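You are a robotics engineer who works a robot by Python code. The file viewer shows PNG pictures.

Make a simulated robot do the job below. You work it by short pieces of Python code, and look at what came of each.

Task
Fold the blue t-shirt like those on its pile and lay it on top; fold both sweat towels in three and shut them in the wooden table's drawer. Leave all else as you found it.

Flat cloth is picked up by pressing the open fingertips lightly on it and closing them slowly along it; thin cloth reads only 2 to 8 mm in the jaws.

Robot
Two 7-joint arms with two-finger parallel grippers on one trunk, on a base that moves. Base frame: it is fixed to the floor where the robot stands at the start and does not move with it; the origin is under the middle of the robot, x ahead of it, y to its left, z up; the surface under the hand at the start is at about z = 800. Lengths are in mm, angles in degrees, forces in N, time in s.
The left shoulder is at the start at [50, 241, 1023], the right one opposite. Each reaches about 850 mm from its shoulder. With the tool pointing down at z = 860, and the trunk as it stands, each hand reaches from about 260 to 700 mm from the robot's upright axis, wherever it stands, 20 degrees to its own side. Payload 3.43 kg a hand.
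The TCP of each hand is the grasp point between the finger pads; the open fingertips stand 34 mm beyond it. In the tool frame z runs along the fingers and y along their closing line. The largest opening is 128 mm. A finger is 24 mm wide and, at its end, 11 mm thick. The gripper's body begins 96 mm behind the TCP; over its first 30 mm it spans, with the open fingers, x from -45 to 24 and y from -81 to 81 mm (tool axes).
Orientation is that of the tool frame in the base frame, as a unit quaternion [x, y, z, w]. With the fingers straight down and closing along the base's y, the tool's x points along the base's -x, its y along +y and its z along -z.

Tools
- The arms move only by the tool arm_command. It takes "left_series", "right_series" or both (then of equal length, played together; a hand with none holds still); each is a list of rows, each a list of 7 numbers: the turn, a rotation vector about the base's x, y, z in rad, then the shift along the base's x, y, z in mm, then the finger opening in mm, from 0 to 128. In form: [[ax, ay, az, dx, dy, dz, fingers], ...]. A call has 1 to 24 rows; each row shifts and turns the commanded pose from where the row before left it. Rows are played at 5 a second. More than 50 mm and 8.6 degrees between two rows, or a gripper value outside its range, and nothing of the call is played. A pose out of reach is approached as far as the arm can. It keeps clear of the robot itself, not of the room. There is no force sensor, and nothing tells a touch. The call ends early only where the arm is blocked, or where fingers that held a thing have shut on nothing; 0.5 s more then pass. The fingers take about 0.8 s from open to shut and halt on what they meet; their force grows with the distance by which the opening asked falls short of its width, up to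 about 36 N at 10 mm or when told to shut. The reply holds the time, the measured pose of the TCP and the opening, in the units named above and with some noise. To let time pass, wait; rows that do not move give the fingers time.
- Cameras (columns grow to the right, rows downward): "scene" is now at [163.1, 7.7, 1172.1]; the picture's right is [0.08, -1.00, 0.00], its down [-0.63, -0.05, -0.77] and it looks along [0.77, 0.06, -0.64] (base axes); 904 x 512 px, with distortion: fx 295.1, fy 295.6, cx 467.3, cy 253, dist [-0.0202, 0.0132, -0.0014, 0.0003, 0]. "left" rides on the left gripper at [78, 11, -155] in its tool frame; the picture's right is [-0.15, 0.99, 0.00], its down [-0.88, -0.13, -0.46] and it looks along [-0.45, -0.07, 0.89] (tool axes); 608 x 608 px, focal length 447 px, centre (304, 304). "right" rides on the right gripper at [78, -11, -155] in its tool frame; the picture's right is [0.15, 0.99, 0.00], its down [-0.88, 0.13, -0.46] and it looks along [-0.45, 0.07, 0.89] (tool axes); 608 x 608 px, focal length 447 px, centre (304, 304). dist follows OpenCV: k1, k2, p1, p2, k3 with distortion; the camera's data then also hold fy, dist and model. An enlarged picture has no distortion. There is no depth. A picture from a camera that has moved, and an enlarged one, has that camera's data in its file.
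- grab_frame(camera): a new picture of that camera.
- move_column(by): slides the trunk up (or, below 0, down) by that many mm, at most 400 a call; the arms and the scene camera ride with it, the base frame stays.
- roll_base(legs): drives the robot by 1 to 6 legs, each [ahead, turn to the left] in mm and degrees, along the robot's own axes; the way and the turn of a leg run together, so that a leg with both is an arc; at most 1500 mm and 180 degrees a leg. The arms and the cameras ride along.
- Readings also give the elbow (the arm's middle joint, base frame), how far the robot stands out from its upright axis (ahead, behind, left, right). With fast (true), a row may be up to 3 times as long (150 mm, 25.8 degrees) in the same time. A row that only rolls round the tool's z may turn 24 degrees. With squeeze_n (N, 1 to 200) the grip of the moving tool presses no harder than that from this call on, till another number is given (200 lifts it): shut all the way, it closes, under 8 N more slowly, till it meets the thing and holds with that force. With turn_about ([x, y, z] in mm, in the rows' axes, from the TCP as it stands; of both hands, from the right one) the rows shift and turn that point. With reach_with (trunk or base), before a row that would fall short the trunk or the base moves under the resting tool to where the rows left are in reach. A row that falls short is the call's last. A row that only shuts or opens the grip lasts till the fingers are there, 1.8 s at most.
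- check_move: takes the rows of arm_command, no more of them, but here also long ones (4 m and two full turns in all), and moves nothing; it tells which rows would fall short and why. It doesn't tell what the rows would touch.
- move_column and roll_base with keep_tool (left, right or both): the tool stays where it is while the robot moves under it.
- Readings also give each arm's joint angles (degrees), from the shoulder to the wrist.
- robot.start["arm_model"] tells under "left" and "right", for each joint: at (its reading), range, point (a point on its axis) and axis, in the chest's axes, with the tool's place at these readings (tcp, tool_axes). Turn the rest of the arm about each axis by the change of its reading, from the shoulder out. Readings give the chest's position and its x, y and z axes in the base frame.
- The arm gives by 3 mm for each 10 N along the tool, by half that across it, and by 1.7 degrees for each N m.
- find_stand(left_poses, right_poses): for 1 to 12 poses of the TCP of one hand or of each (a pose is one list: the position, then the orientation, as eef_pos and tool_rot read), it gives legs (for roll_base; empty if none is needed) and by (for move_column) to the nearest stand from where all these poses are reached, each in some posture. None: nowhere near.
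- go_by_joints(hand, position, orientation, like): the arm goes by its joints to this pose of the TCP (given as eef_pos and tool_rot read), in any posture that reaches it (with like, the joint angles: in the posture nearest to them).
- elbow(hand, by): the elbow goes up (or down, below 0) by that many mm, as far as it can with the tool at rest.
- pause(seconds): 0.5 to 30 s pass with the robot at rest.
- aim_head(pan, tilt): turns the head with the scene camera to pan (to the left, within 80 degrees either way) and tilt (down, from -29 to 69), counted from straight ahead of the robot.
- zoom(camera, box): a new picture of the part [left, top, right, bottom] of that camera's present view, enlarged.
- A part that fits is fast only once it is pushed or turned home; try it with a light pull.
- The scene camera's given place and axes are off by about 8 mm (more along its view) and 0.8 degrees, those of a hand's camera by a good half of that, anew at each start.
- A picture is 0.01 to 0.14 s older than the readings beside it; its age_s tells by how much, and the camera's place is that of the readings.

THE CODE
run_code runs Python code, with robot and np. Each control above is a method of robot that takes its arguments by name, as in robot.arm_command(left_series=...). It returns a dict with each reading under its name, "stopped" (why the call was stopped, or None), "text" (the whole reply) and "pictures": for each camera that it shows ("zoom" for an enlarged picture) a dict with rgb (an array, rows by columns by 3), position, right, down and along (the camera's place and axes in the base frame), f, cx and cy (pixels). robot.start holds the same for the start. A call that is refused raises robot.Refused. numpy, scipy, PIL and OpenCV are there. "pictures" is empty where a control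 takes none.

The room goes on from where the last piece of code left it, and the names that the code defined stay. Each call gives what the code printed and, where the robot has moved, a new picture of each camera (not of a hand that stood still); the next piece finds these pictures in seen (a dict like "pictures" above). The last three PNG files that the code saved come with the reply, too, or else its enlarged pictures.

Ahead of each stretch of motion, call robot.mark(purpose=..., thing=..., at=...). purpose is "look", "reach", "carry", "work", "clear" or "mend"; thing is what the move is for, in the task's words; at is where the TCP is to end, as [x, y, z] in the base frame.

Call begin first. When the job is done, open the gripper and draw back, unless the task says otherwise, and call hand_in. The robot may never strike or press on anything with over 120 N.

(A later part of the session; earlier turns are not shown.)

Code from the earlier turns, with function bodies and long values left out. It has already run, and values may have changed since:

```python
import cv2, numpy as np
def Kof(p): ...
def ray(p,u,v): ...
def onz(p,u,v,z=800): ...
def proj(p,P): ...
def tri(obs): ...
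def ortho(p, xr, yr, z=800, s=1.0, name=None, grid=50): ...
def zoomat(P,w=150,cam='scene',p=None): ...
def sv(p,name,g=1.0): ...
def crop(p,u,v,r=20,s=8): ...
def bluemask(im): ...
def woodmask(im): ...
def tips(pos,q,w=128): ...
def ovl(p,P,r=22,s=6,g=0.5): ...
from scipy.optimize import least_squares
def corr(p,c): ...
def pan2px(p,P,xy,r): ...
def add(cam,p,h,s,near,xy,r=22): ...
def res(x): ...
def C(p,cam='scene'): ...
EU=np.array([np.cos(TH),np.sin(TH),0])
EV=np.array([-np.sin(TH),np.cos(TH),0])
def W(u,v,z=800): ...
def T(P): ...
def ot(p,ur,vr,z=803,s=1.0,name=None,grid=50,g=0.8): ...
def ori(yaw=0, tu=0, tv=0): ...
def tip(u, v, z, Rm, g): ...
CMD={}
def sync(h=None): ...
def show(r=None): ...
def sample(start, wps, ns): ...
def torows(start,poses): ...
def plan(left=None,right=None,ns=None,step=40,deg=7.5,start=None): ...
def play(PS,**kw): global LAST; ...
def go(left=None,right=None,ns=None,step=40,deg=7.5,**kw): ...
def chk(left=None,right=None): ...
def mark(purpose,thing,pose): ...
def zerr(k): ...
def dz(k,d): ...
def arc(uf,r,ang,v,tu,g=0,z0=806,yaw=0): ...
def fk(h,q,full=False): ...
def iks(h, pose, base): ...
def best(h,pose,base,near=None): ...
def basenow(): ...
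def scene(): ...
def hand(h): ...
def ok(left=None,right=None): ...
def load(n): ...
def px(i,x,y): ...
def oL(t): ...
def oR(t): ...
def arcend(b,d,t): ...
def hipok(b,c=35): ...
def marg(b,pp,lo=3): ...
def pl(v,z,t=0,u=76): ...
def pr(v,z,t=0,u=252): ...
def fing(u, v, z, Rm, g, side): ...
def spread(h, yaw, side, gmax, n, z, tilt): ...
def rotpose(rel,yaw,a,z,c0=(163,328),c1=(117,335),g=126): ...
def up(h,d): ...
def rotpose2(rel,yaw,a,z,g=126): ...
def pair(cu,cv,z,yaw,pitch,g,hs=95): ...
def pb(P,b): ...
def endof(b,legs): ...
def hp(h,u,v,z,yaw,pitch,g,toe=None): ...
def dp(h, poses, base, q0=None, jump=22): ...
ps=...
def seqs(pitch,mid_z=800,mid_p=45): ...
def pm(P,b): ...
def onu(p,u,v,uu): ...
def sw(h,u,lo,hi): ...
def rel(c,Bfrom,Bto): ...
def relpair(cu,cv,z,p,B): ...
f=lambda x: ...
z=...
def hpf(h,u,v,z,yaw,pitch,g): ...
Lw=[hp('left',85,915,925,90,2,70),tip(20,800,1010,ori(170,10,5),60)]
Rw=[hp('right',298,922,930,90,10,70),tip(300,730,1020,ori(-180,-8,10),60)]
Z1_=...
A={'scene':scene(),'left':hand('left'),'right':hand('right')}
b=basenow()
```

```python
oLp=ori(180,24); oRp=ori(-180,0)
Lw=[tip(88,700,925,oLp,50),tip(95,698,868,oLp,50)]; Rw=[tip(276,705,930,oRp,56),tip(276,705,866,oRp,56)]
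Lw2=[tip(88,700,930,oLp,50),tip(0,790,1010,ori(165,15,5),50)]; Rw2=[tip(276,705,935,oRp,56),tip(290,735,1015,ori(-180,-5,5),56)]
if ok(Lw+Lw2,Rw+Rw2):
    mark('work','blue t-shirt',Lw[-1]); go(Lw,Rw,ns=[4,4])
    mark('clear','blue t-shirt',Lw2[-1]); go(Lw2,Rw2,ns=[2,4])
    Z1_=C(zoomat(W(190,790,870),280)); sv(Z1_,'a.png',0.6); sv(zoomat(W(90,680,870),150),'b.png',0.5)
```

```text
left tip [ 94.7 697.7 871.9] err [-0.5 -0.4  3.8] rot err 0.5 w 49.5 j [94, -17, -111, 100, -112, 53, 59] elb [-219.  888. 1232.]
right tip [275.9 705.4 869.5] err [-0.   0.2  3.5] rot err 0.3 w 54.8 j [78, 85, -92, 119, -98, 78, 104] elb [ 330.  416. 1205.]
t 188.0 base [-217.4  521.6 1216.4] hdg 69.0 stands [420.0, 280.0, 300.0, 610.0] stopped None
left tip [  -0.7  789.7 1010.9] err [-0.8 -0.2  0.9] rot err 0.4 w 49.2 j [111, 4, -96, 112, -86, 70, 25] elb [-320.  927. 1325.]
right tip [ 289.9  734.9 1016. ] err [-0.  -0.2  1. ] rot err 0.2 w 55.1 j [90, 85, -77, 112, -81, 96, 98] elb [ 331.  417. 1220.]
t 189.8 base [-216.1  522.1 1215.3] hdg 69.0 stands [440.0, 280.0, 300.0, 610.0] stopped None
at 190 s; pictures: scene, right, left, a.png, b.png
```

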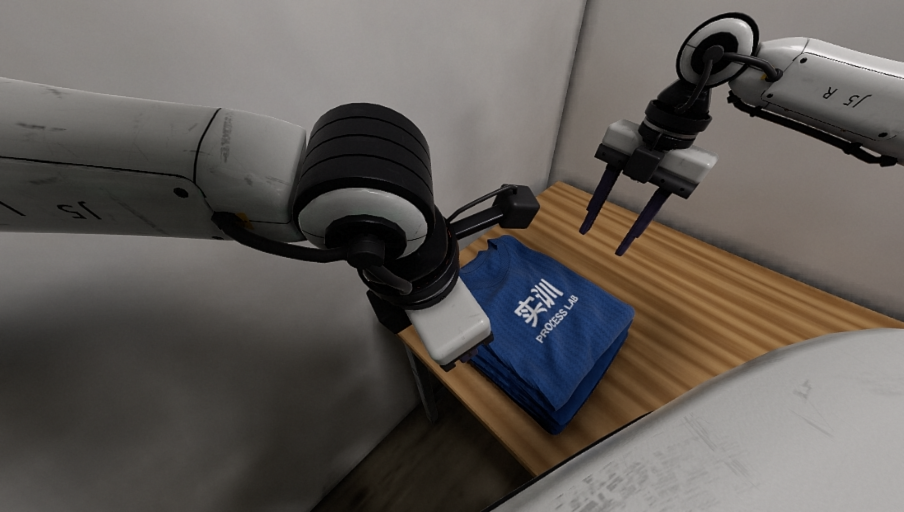

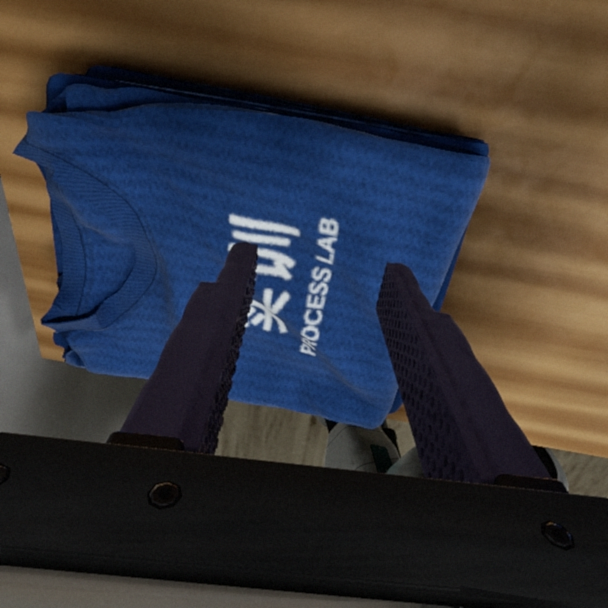

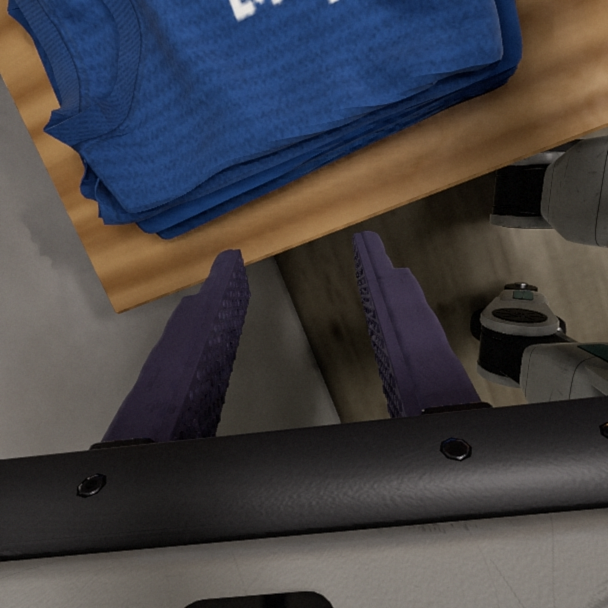

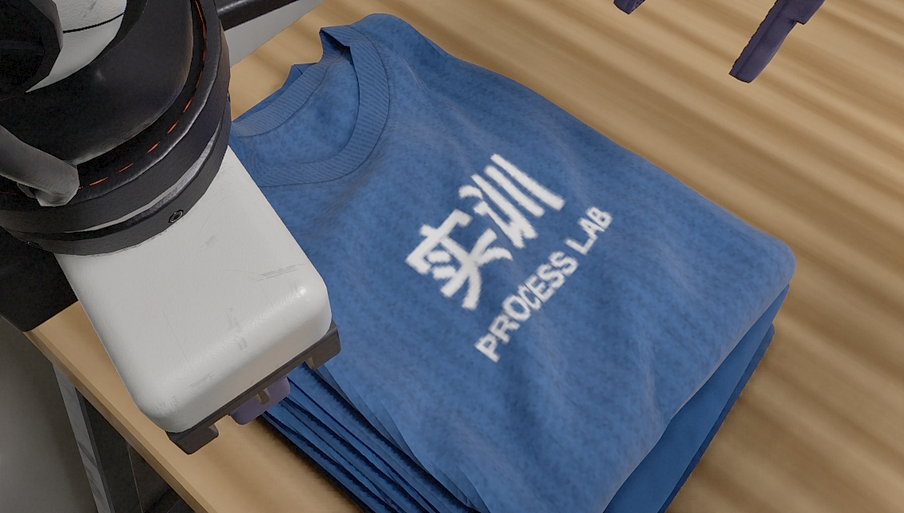

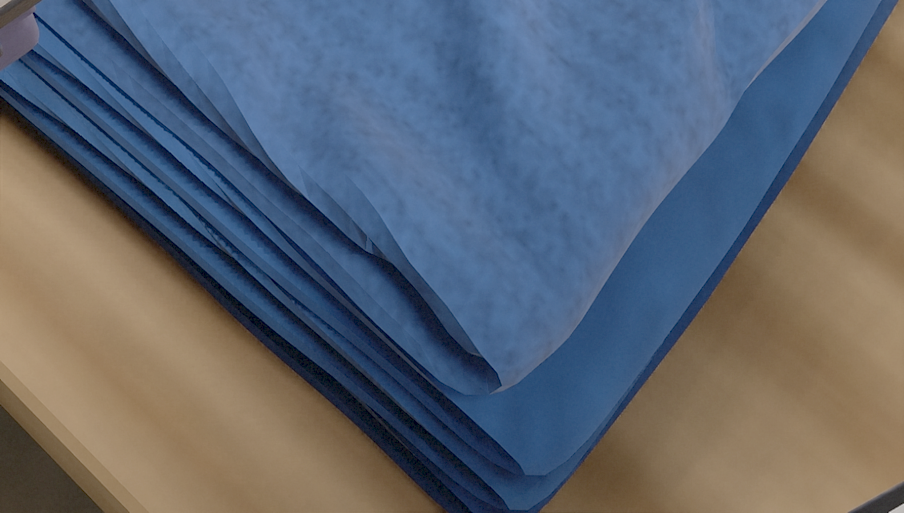

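```python
b=basenow(); tgt=(-270,-200)
f=lambda x: np.array(endof(b,[[-120,x[0]],[x[1],0],[50,-b[3]-x[0]]]))[:2]-tgt
s=least_squares(f,[15,-650]); legs=[[-120,float(s.x[0])],[float(s.x[1]),0],[50,float(-b[3]-s.x[0])]]; print(legs,np.round(endof(b,legs)))
mark('reach','sweat towels',W(150,-430,850))
LAST=robot.roll_base(legs=legs); sync(); show()
robot.aim_head(pan=-12,tilt=45)
```

```text
[[-120, 15.624262463348387], [-639.1291138478805, 0], [50, -84.59163330734684]] [-270. -200. 1215.    0.]
left tip [  53.2 -316.5 1009.9] err [0. 0. 0.] rot err 0.0 w 49.2 j [111, 4, -96, 112, -86, 70, 26] elb [  70.   29. 1325.]
right tip [ 102.6 -607.8 1015.2] err [0. 0. 0.] rot err 0.0 w 55.1 j [90, 85, -77, 112, -81, 96, 98] elb [-181. -757. 1220.]
t 198.1 base [-272.7 -207.3 1215.3] hdg -0.6 stands [440.0, 280.0, 300.0, 610.0] stopped None
at 199 s; pictures: scene, right, left
```

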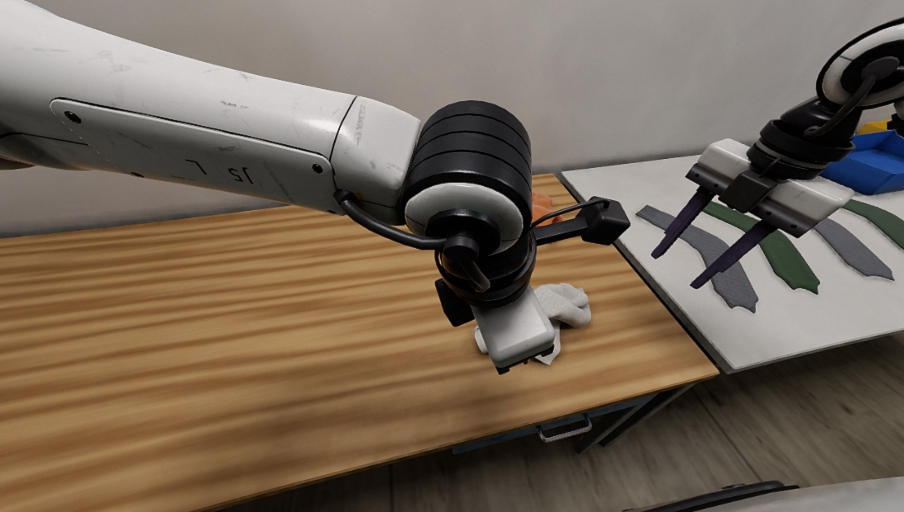

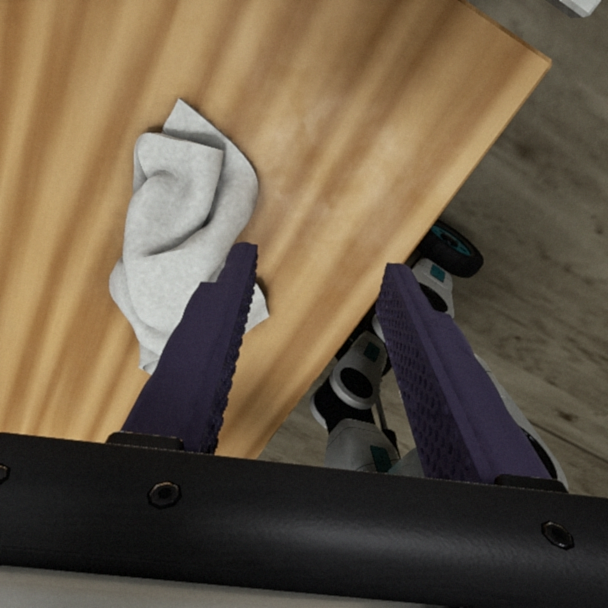

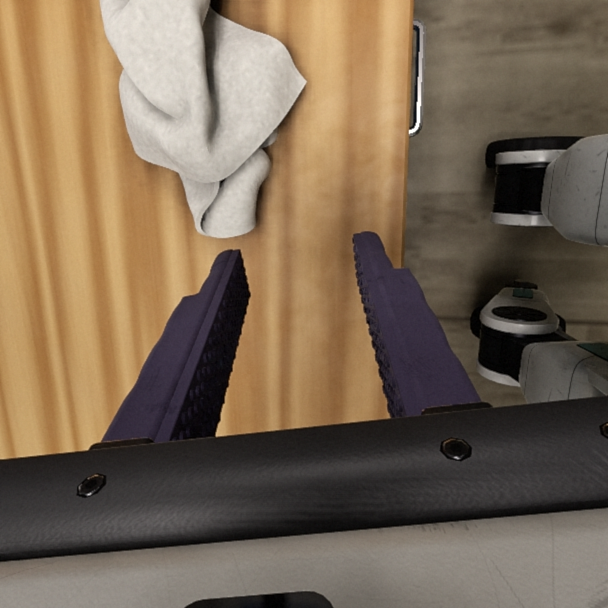

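```python
A={'scene':scene(),'left':hand('left'),'right':hand('right')}
WR=C(robot.zoom(camera='right',box=[50,85,350,385])['pictures']['zoom'],'right'); WL=C(robot.zoom(camera='left',box=[70,0,330,260])['pictures']['zoom'],'left')
sv(np.hstack([WR['rgb'],WL['rgb']]),'a.png',1.3)
sv(np.hstack([ot(WR,(20,340),(-640,-290),815,2,g=1.2),ot(WL,(20,340),(-640,-290),815,2,g=1.2)]),'b.png')
```

```text
at 199 s; pictures: a.png, b.png
```

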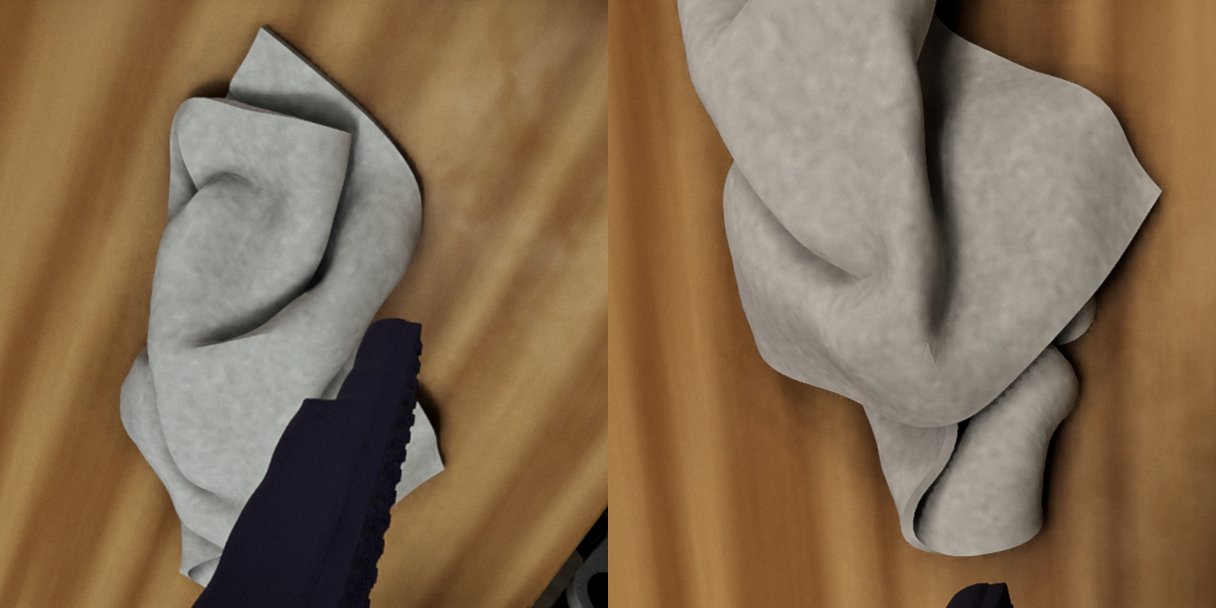

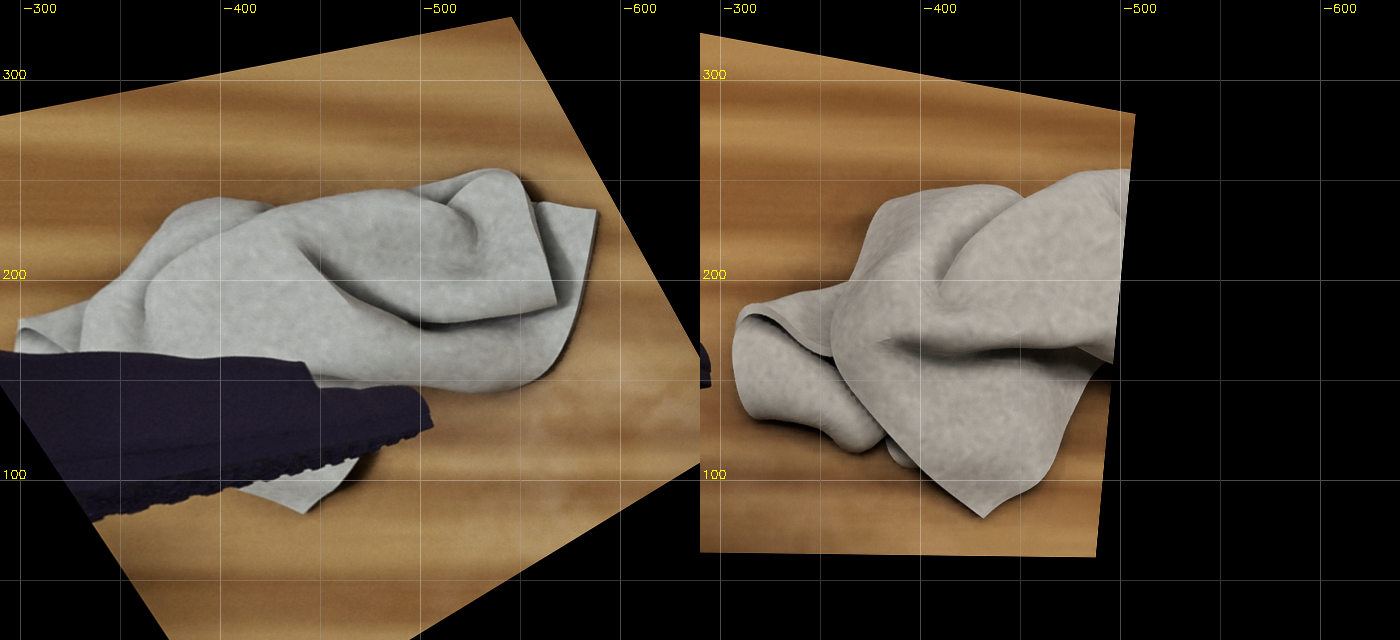

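```python
Lw=[tip(110,-30,1010,ori(90,20,-15),70)]
if ok(Lw):
    mark('reach','sweat towels',Lw[-1]); go(Lw,ns=[8])
    WS=C(zoomat(W(180,-470,820),170)); sv(WS,'a.png',1.2)
    OS=C(zoomat(W(500,-580,820),150)); sv(OS,'b.png',0.8)
```

```text
left tip [ 108.9  -30.3 1010.3] err [-1.  -0.2  0.3] rot err 0.2 w 70.3 j [112, 70, -104, 141, -94, 68, -16] elb [ -99.  316. 1259.]
right tip [ 102.3 -608.1 1015.3] err [-0.3 -0.3  0.1] rot err 0.0 w 55.1 j [90, 85, -77, 112, -81, 96, 98] elb [-181. -757. 1219.]
t 201.3 base [-272.9 -207.4 1215.3] hdg -0.6 stands [440.0, 280.0, 580.0, 610.0] stopped None
at 201 s; pictures: scene, left, a.png, b.png
```

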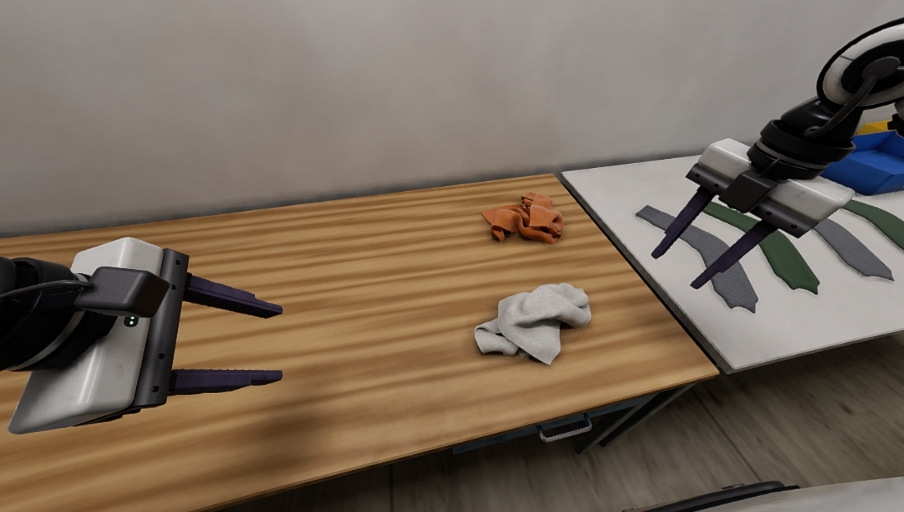

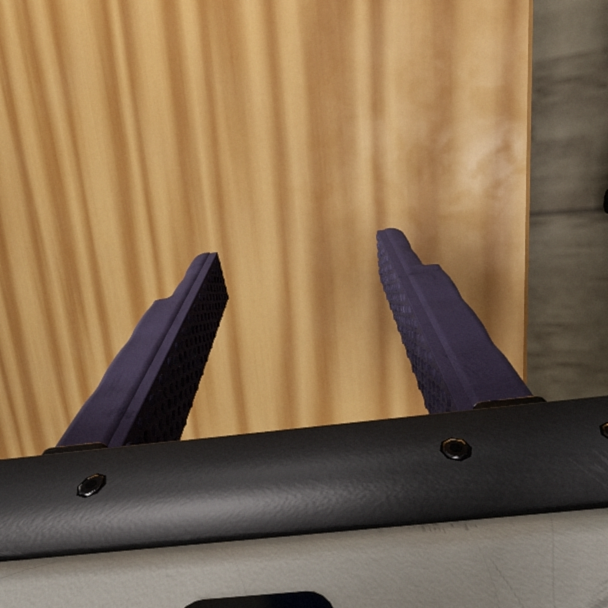

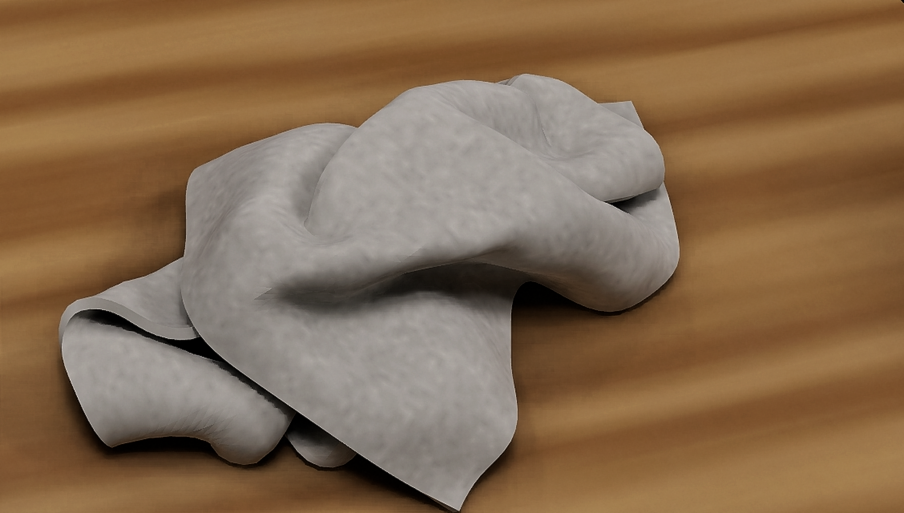

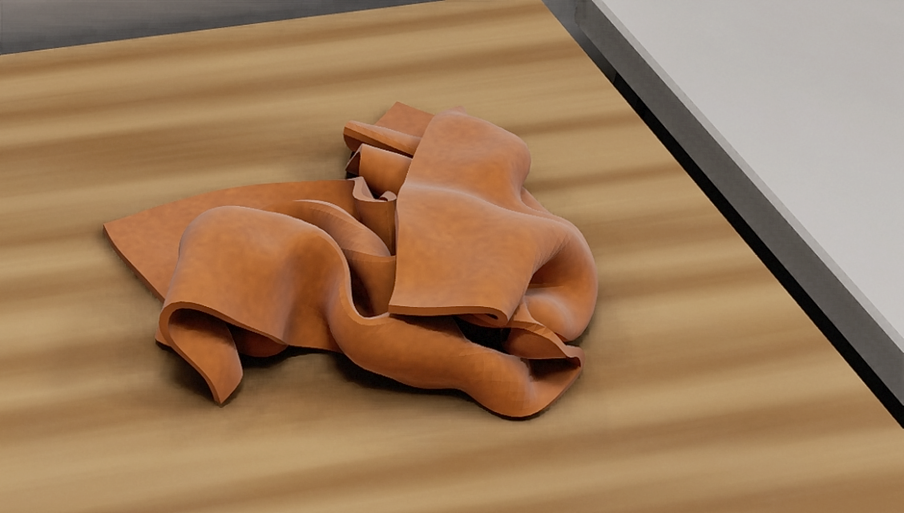

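```python
for nm,o in (('A',[(WS,459,511),(WL,554,190),(WR,444,469)]),('C',[(WS,632,101),(WR,263,26)]),('edge -v',[(WS,516,420),(WL,492,100)]),('edge +v',[(WS,296,413),(WL,448,345)])):
    X,rr=tri(o); print(nm,T(X),rr)
b=basenow()
for yaw in (-90,-100,90,80): print(yaw,best('right',tip(105,-436,802,ori(yaw),44),b))
print(best('right',tip(170,-250,1330,ori(-90,50),0),b))
```

```text
A [  82.3 -434.3  805.2] [0.6 0.7 0.8]
C [ 237.8 -585.7  806. ] [0.9 0.9]
edge -v [  95.7 -454.1  840.8] [0.2 0.2]
edge +v [ 114.7 -380.2  840.9] [0.4 0.4]
-90 (29, [86, 51, -114, 115, -104, 67, -23], [-20, -681, 1194], 361)
-100 (29, [86, 51, -114, 115, -104, 67, -13], [-20, -681, 1194], 361)
90 (24, [46, 51, -65, 115, -118, 91, 148], [-71, -680, 1076], 361)
80 (17, [37, 47, -53, 115, -123, 98, 154], [-86, -667, 1043], 361)
(23, [147, 22, -90, 106, -83, 90, -6], [-66, -547, 1463], 398)
at 201 s; pictures: none, as the robot has not moved
```

```python
oA=ori(-97,4)
Rw=[tip(92,-480,930,ori(-125,4),54),tip(80,-433,865,oA,54),tip(80,-433,803,oA,54)]
if ok(right=Rw):
    mark('reach','white sweat towel',Rw[-1]); go(right=Rw,ns=[5,4,4])
    sv(zoomat(W(100,-430,815),150),'a.png',1.2)
```

```text
left tip [ 108.8  -29.9 1010.4] err [-1.   0.1  0.5] rot err 0.3 w 70.3 j [114, 69, -106, 141, -94, 68, -16] elb [ -98.  315. 1262.]
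right tip [  79.9 -432.9  804.8] err [-0.3  0.1  1.8] rot err 0.3 w 55.1 j [68, 57, -95, 125, -118, 76, -12] elb [ -58. -701. 1144.]
t 207.2 base [-273.6 -207.1 1215. ] hdg -0.6 stands [420.0, 280.0, 580.0, 550.0] stopped None
at 207 s; pictures: scene, right, a.png
```

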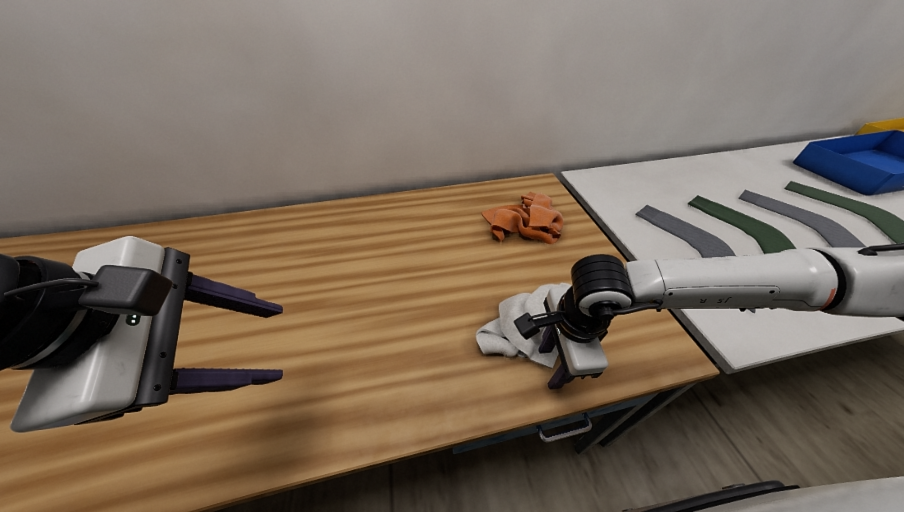

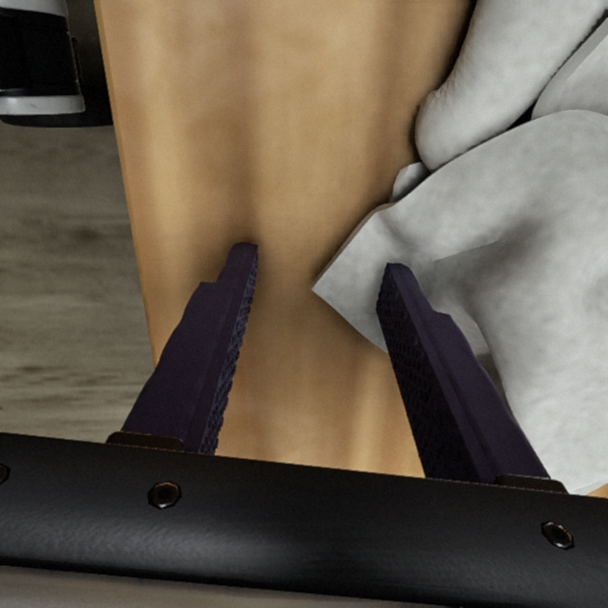

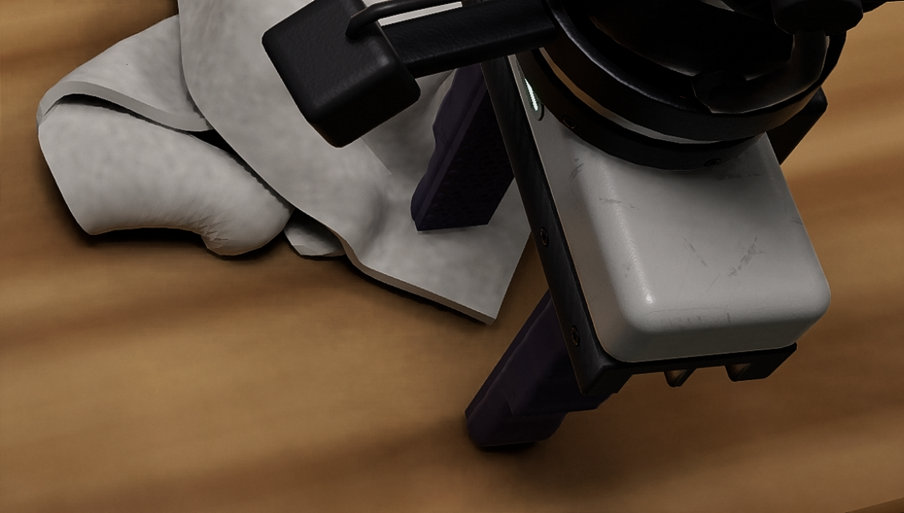

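```python
def pinch_rows(h,yaw,side,z,tilt,n=5):
    # close with the finger on 'side' kept in place
    p,Rm,g=CMD[h]; y=Rm.apply([0,1.,0]); sd=side[0]*EU+side[1]*EV; y=y if y@sd>0 else -y
    f=T(p+Rm.apply([0,0,34.])+y*(g/2+5.5)); out=[]; gs=np.r_[np.linspace(g,14,n+1)[1:],7,7]
    for i,gi in enumerate(gs):
        Ri=ori(yaw,side[0]*tilt,side[1]*tilt)
        q=fing(f[0],f[1],z,Ri,gi,side); out.append((q[0]+[0,0,0.001*i],q[1],gi if i<n else 0))
    return out
PS={'right':pinch_rows('right',-97,(1,0),805.3,7)}
mark('reach','white sweat towel',PS['right'][-1]); play(PS); show()
sv(robot.zoom(camera='right',box=[220,130,460,370])['pictures']['zoom'],'a.png',1)
```

```text
left tip [ 109.   -29.9 1010.3] err [-0.8  0.1  0.4] rot err 0.3 w 70.3 j [114, 69, -106, 141, -94, 68, -16] elb [ -98.  315. 1262.]
right tip [ 102.7 -434.8  805.8] err [-0.7  1.   1.5] rot err 0.3 w 6.6 j [68, 57, -94, 123, -119, 75, -14] elb [ -56. -699. 1144.]
t 208.7 base [-273.4 -207.  1214.8] hdg -0.6 stands [430.0, 280.0, 580.0, 550.0] stopped None
at 209 s; pictures: scene, right, a.png
```

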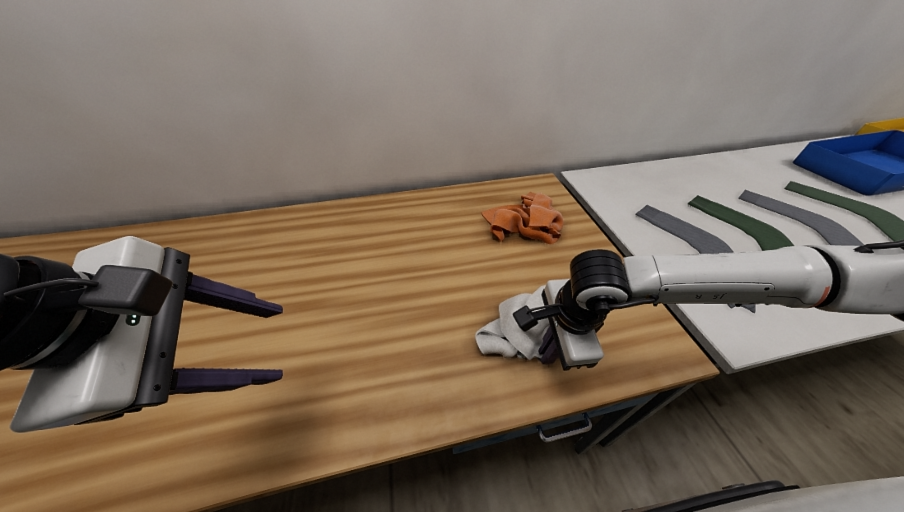

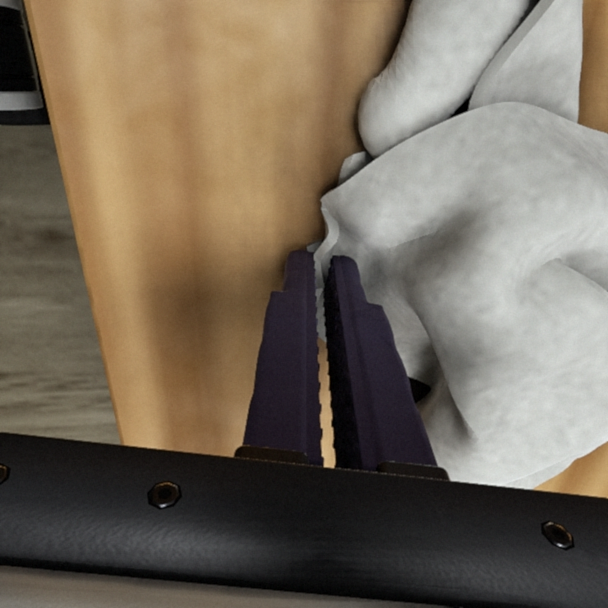

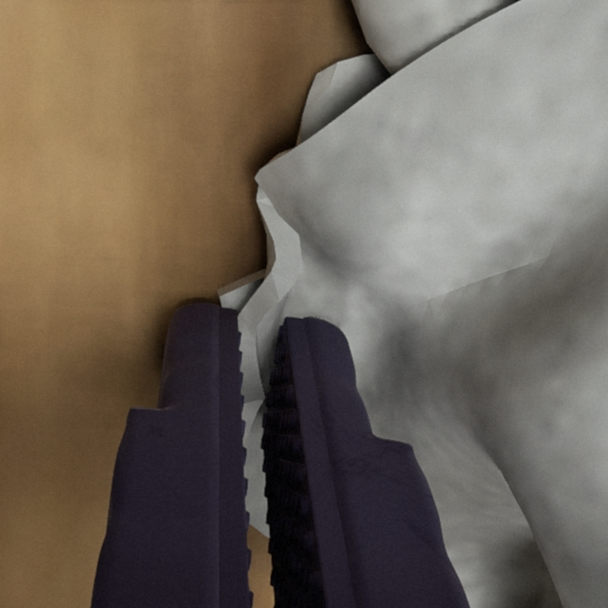

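```python
Rw=[tip(125,-425,900,ori(-95,10),0),tip(200,-360,1130,ori(-92,28),0),tip(230,-300,1330,ori(-90,48),0)]
if ok(right=Rw):
    mark('work','white sweat towel',Rw[-1]); go(right=Rw,ns=[4,7,7]); robot.aim_head(pan=-8,tilt=28)
```

```text
left tip [ 109.5  -30.1 1010.1] err [-0.3 -0.1  0.2] rot err 0.3 w 70.3 j [114, 69, -106, 141, -94, 68, -16] elb [ -97.  315. 1262.]
right tip [ 229.9 -299.7 1330.5] err [-0.2  0.2  0.3] rot err 0.4 w 3.6 j [127, 27, -75, 102, -97, 101, -18] elb [  -4. -575. 1392.]
t 212.8 base [-272.7 -207.4 1215. ] hdg -0.6 stands [510.0, 280.0, 580.0, 430.0] stopped None
at 214 s; pictures: scene, right
```

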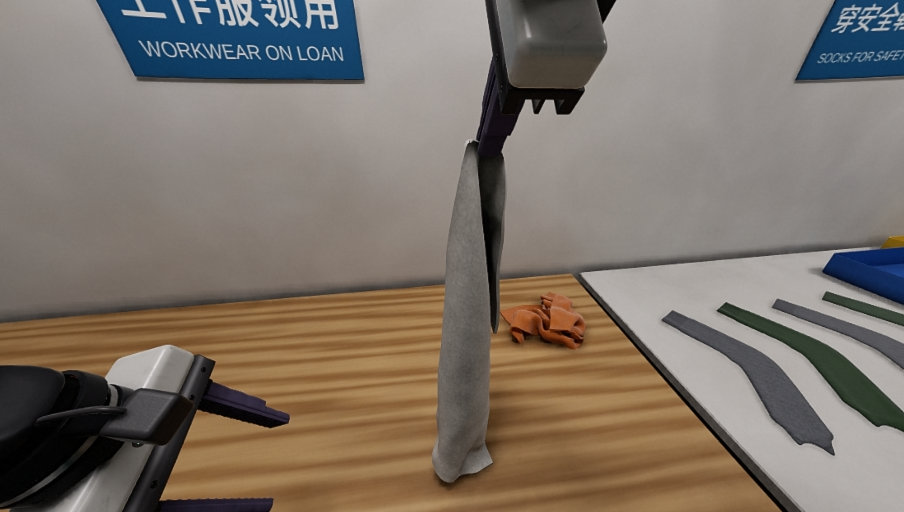

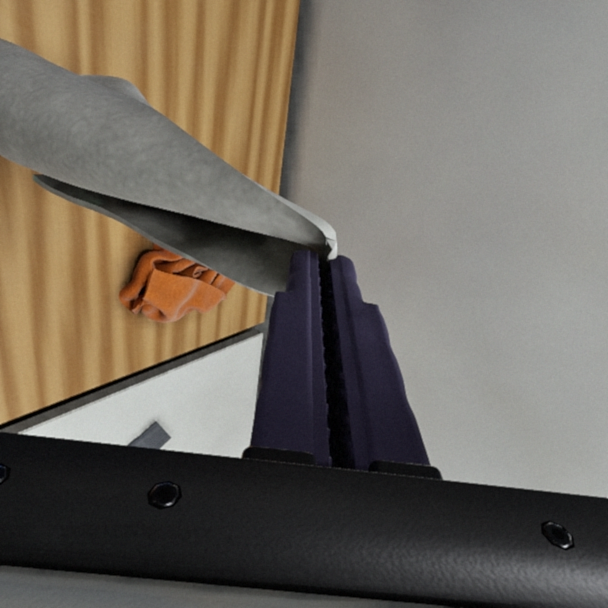

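```python
A={'scene':scene(),'right':hand('right')}
X,rr=tri([(A['scene'],496,333),(A['right'],33,177)]); print(T(X),rr, np.linalg.norm(X-(CMD['right'][0]+CMD['right'][1].apply([0,0,34]))))
Z=C(robot.zoom(camera='scene',box=[380,230,600,354])['pictures']['zoom']); sv(Z,'a.png',0.8)
Z2=C(robot.zoom(camera='right',box=[0,60,340,400])['pictures']['zoom'],'right'); sv(Z2,'b.png',0.7)
Z3=C(robot.zoom(camera='scene',box=[370,390,570,503])['pictures']['zoom']); sv(Z3,'c.png',0.8)
print(T(onz(A['scene'],492,462,803)),T(onz(A['scene'],450,483,803)))
```

```text
[ 204.8 -314.6 1076.7] [0.4 0.4] 254.99501145532068
[ 169.3 -310.6  803. ] [ 148.2 -233.   803. ]
at 219 s; pictures: a.png, b.png, c.png
```

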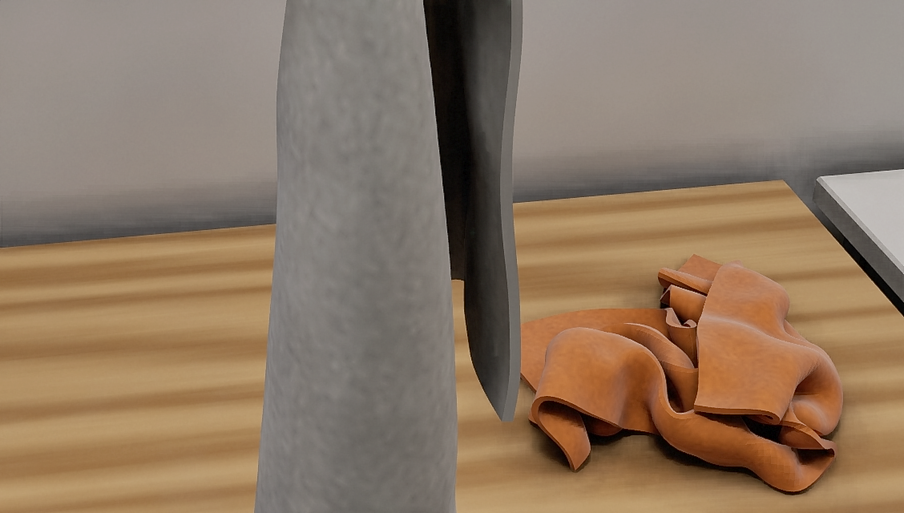

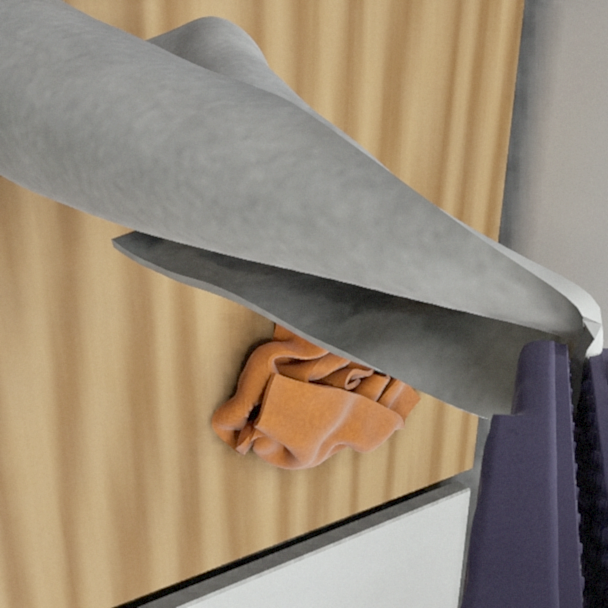

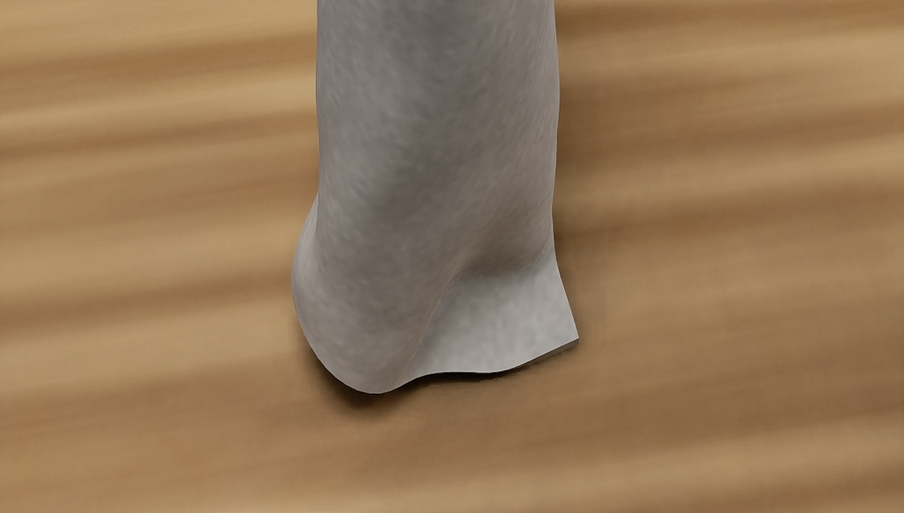

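```python
Rw=[tip(235,-270,1340,ori(-135,44,8),0),tip(240,-240,1350,ori(-180,42,12),0)]
Lw=[tip(130,-10,1050,ori(90,18,-30),60),tip(150,-20,1090,ori(90,12,-50),50)]
if ok(Lw,Rw):
    mark('work','white sweat towel',Rw[-1]); go(Lw,Rw,ns=[7,7]); robot.pause(seconds=1.0)
```

```text
left tip [ 150.1  -20.1 1089.6] err [ 0.2 -0.1 -0.3] rot err 0.3 w 50.2 j [107, 82, -100, 116, -47, 59, -65] elb [-156.  337. 1230.]
right tip [ 240.5 -239.8 1349.5] err [ 0.5  0.3 -0.5] rot err 0.3 w 3.3 j [124, 20, -68, 89, -95, 98, 70] elb [  17. -541. 1385.]
t 224.3 base [-272.8 -207.5 1215. ] hdg -0.6 stands [520.0, 280.0, 610.0, 400.0] stopped None
at 226 s; pictures: scene, right, left
```

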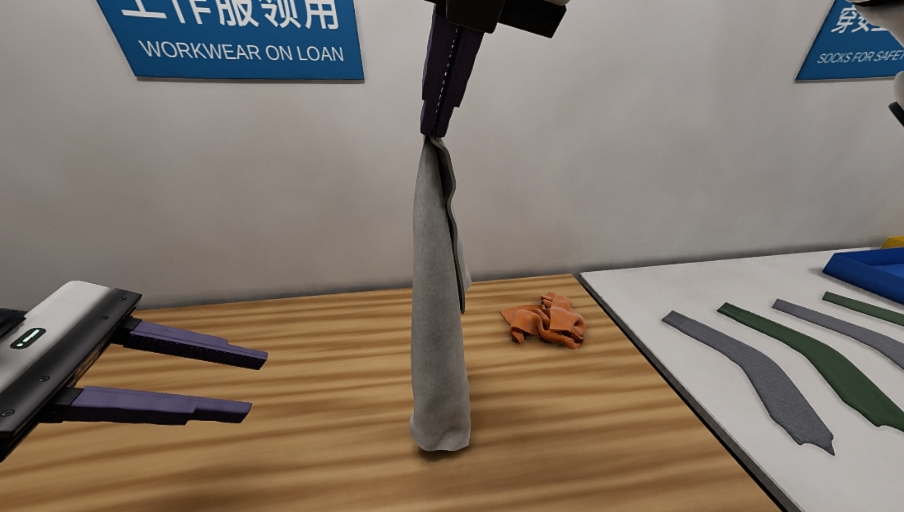

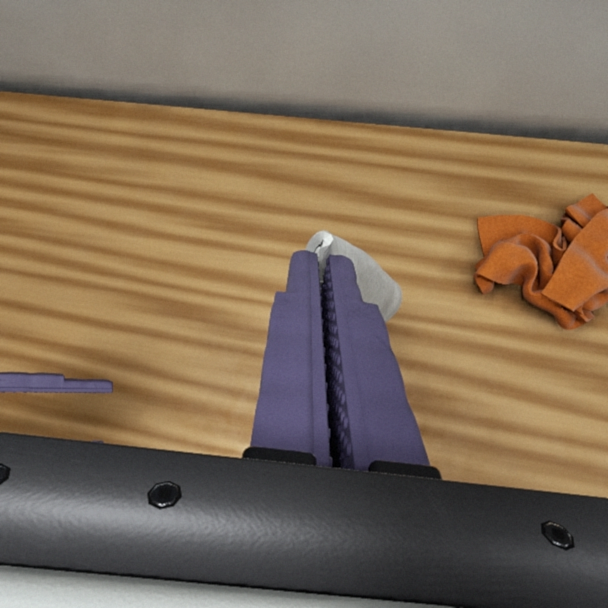

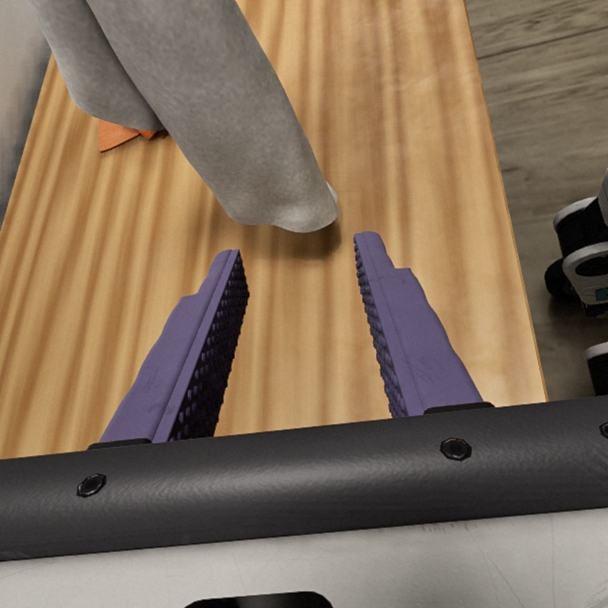

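```python
show()
ps=scene(); sv(ps,'a_scene',0.8)
pl=hand('left'); sv(pl,'a_left',0.8)
z=C(zoomat(W(220,-270,1080),260),'scene'); sv(z,'a_zoom',0.8)
```

```text
left tip [ 150.1  -20.1 1089.6] err [ 0.2 -0.1 -0.3] rot err 0.3 w 50.2 j [107, 82, -100, 116, -47, 59, -65] elb [-156.  337. 1230.]
right tip [ 240.5 -239.8 1349.5] err [ 0.5  0.3 -0.5] rot err 0.3 w 3.3 j [124, 20, -68, 89, -95, 98, 70] elb [  17. -541. 1385.]
t 224.3 base [-272.8 -207.5 1215. ] hdg -0.6 stands [520.0, 280.0, 610.0, 400.0] stopped None
Traceback (most recent call last):
  File "code101", line 2, in <module>
    ps=scene(); sv(ps,'a_scene',0.8)
                ~~^^^^^^^^^^^^^^^^^^
  File "code5", line 11, in sv
    Image.fromarray(im).save(name)
    ~~~~~~~~~~~~~~~~~~~~~~~~^^^^^^
ValueError: unknown file extension:
at 228 s; pictures: none, as the robot has not moved
```

```python
ps=scene(); sv(ps,'a_scene.png',0.8)
pl=hand('left'); sv(pl,'a_left.png',0.8)
z=C(zoomat(W(220,-270,1080),260),'scene'); sv(z,'a_zoom.png',0.8)
```

```text
at 228 s; pictures: a_scene.png, a_left.png, a_zoom.png
```

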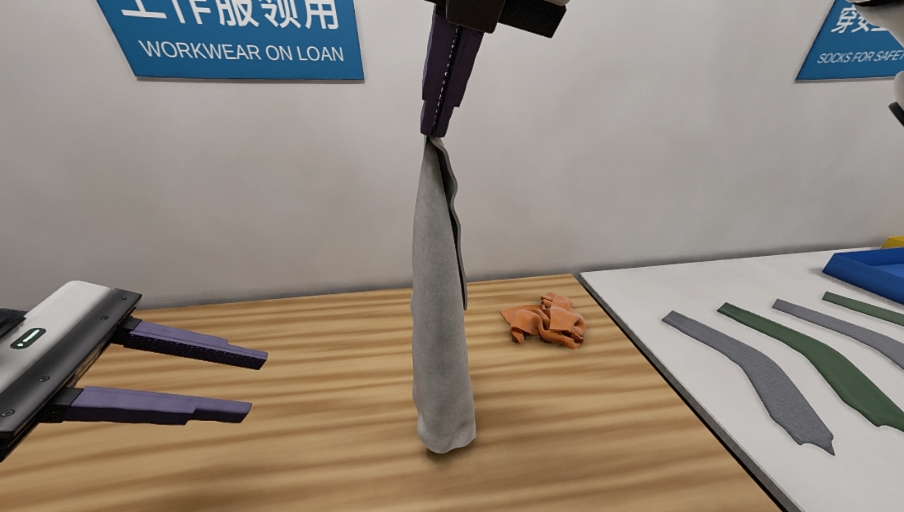

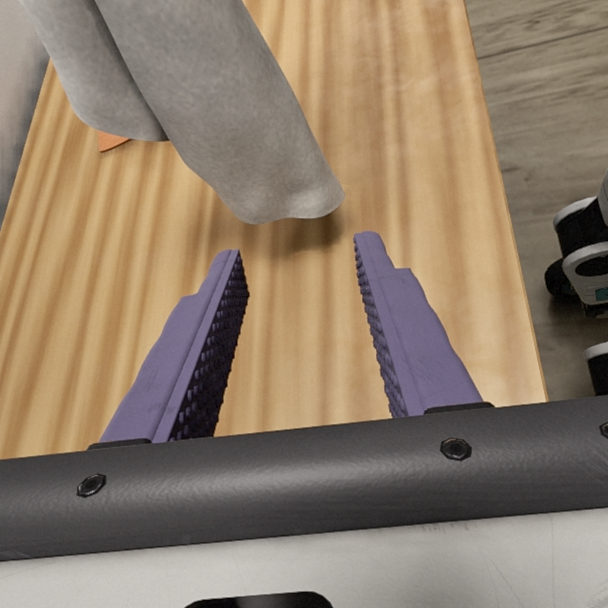

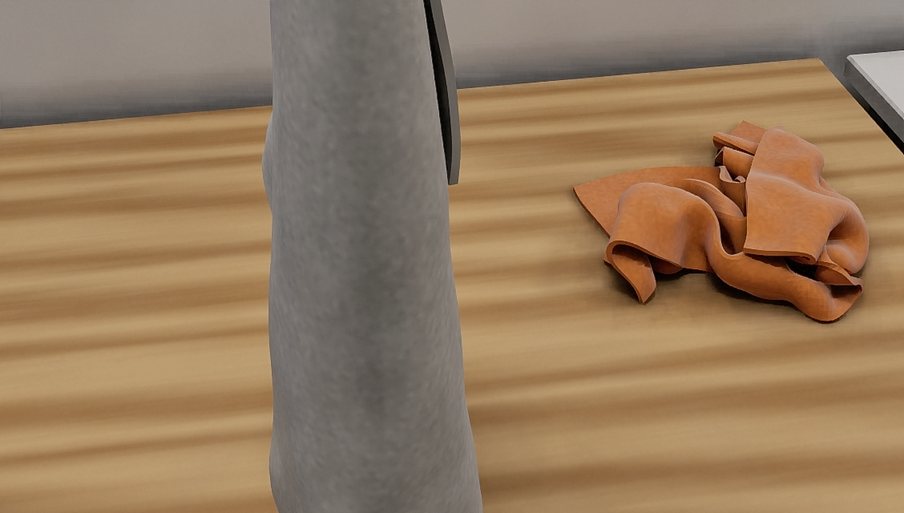

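```python
z=C(zoomat(W(240,-250,1210),300),'scene'); sv(z,'a_zoom.png',0.7)
z2=C(zoomat(W(240,-270,1110),130),'scene'); sv(z2,'a_zoom2.png',0.7)
pr=hand('right'); sv(pr,'a_right.png',0.8)
print(T(pr['position']), T(ps['position']))
```

```text
[ 173.8 -261.2 1533.9] [-108.  -225.7 1379.4]
at 228 s; pictures: a_zoom.png, a_zoom2.png, a_right.png
```

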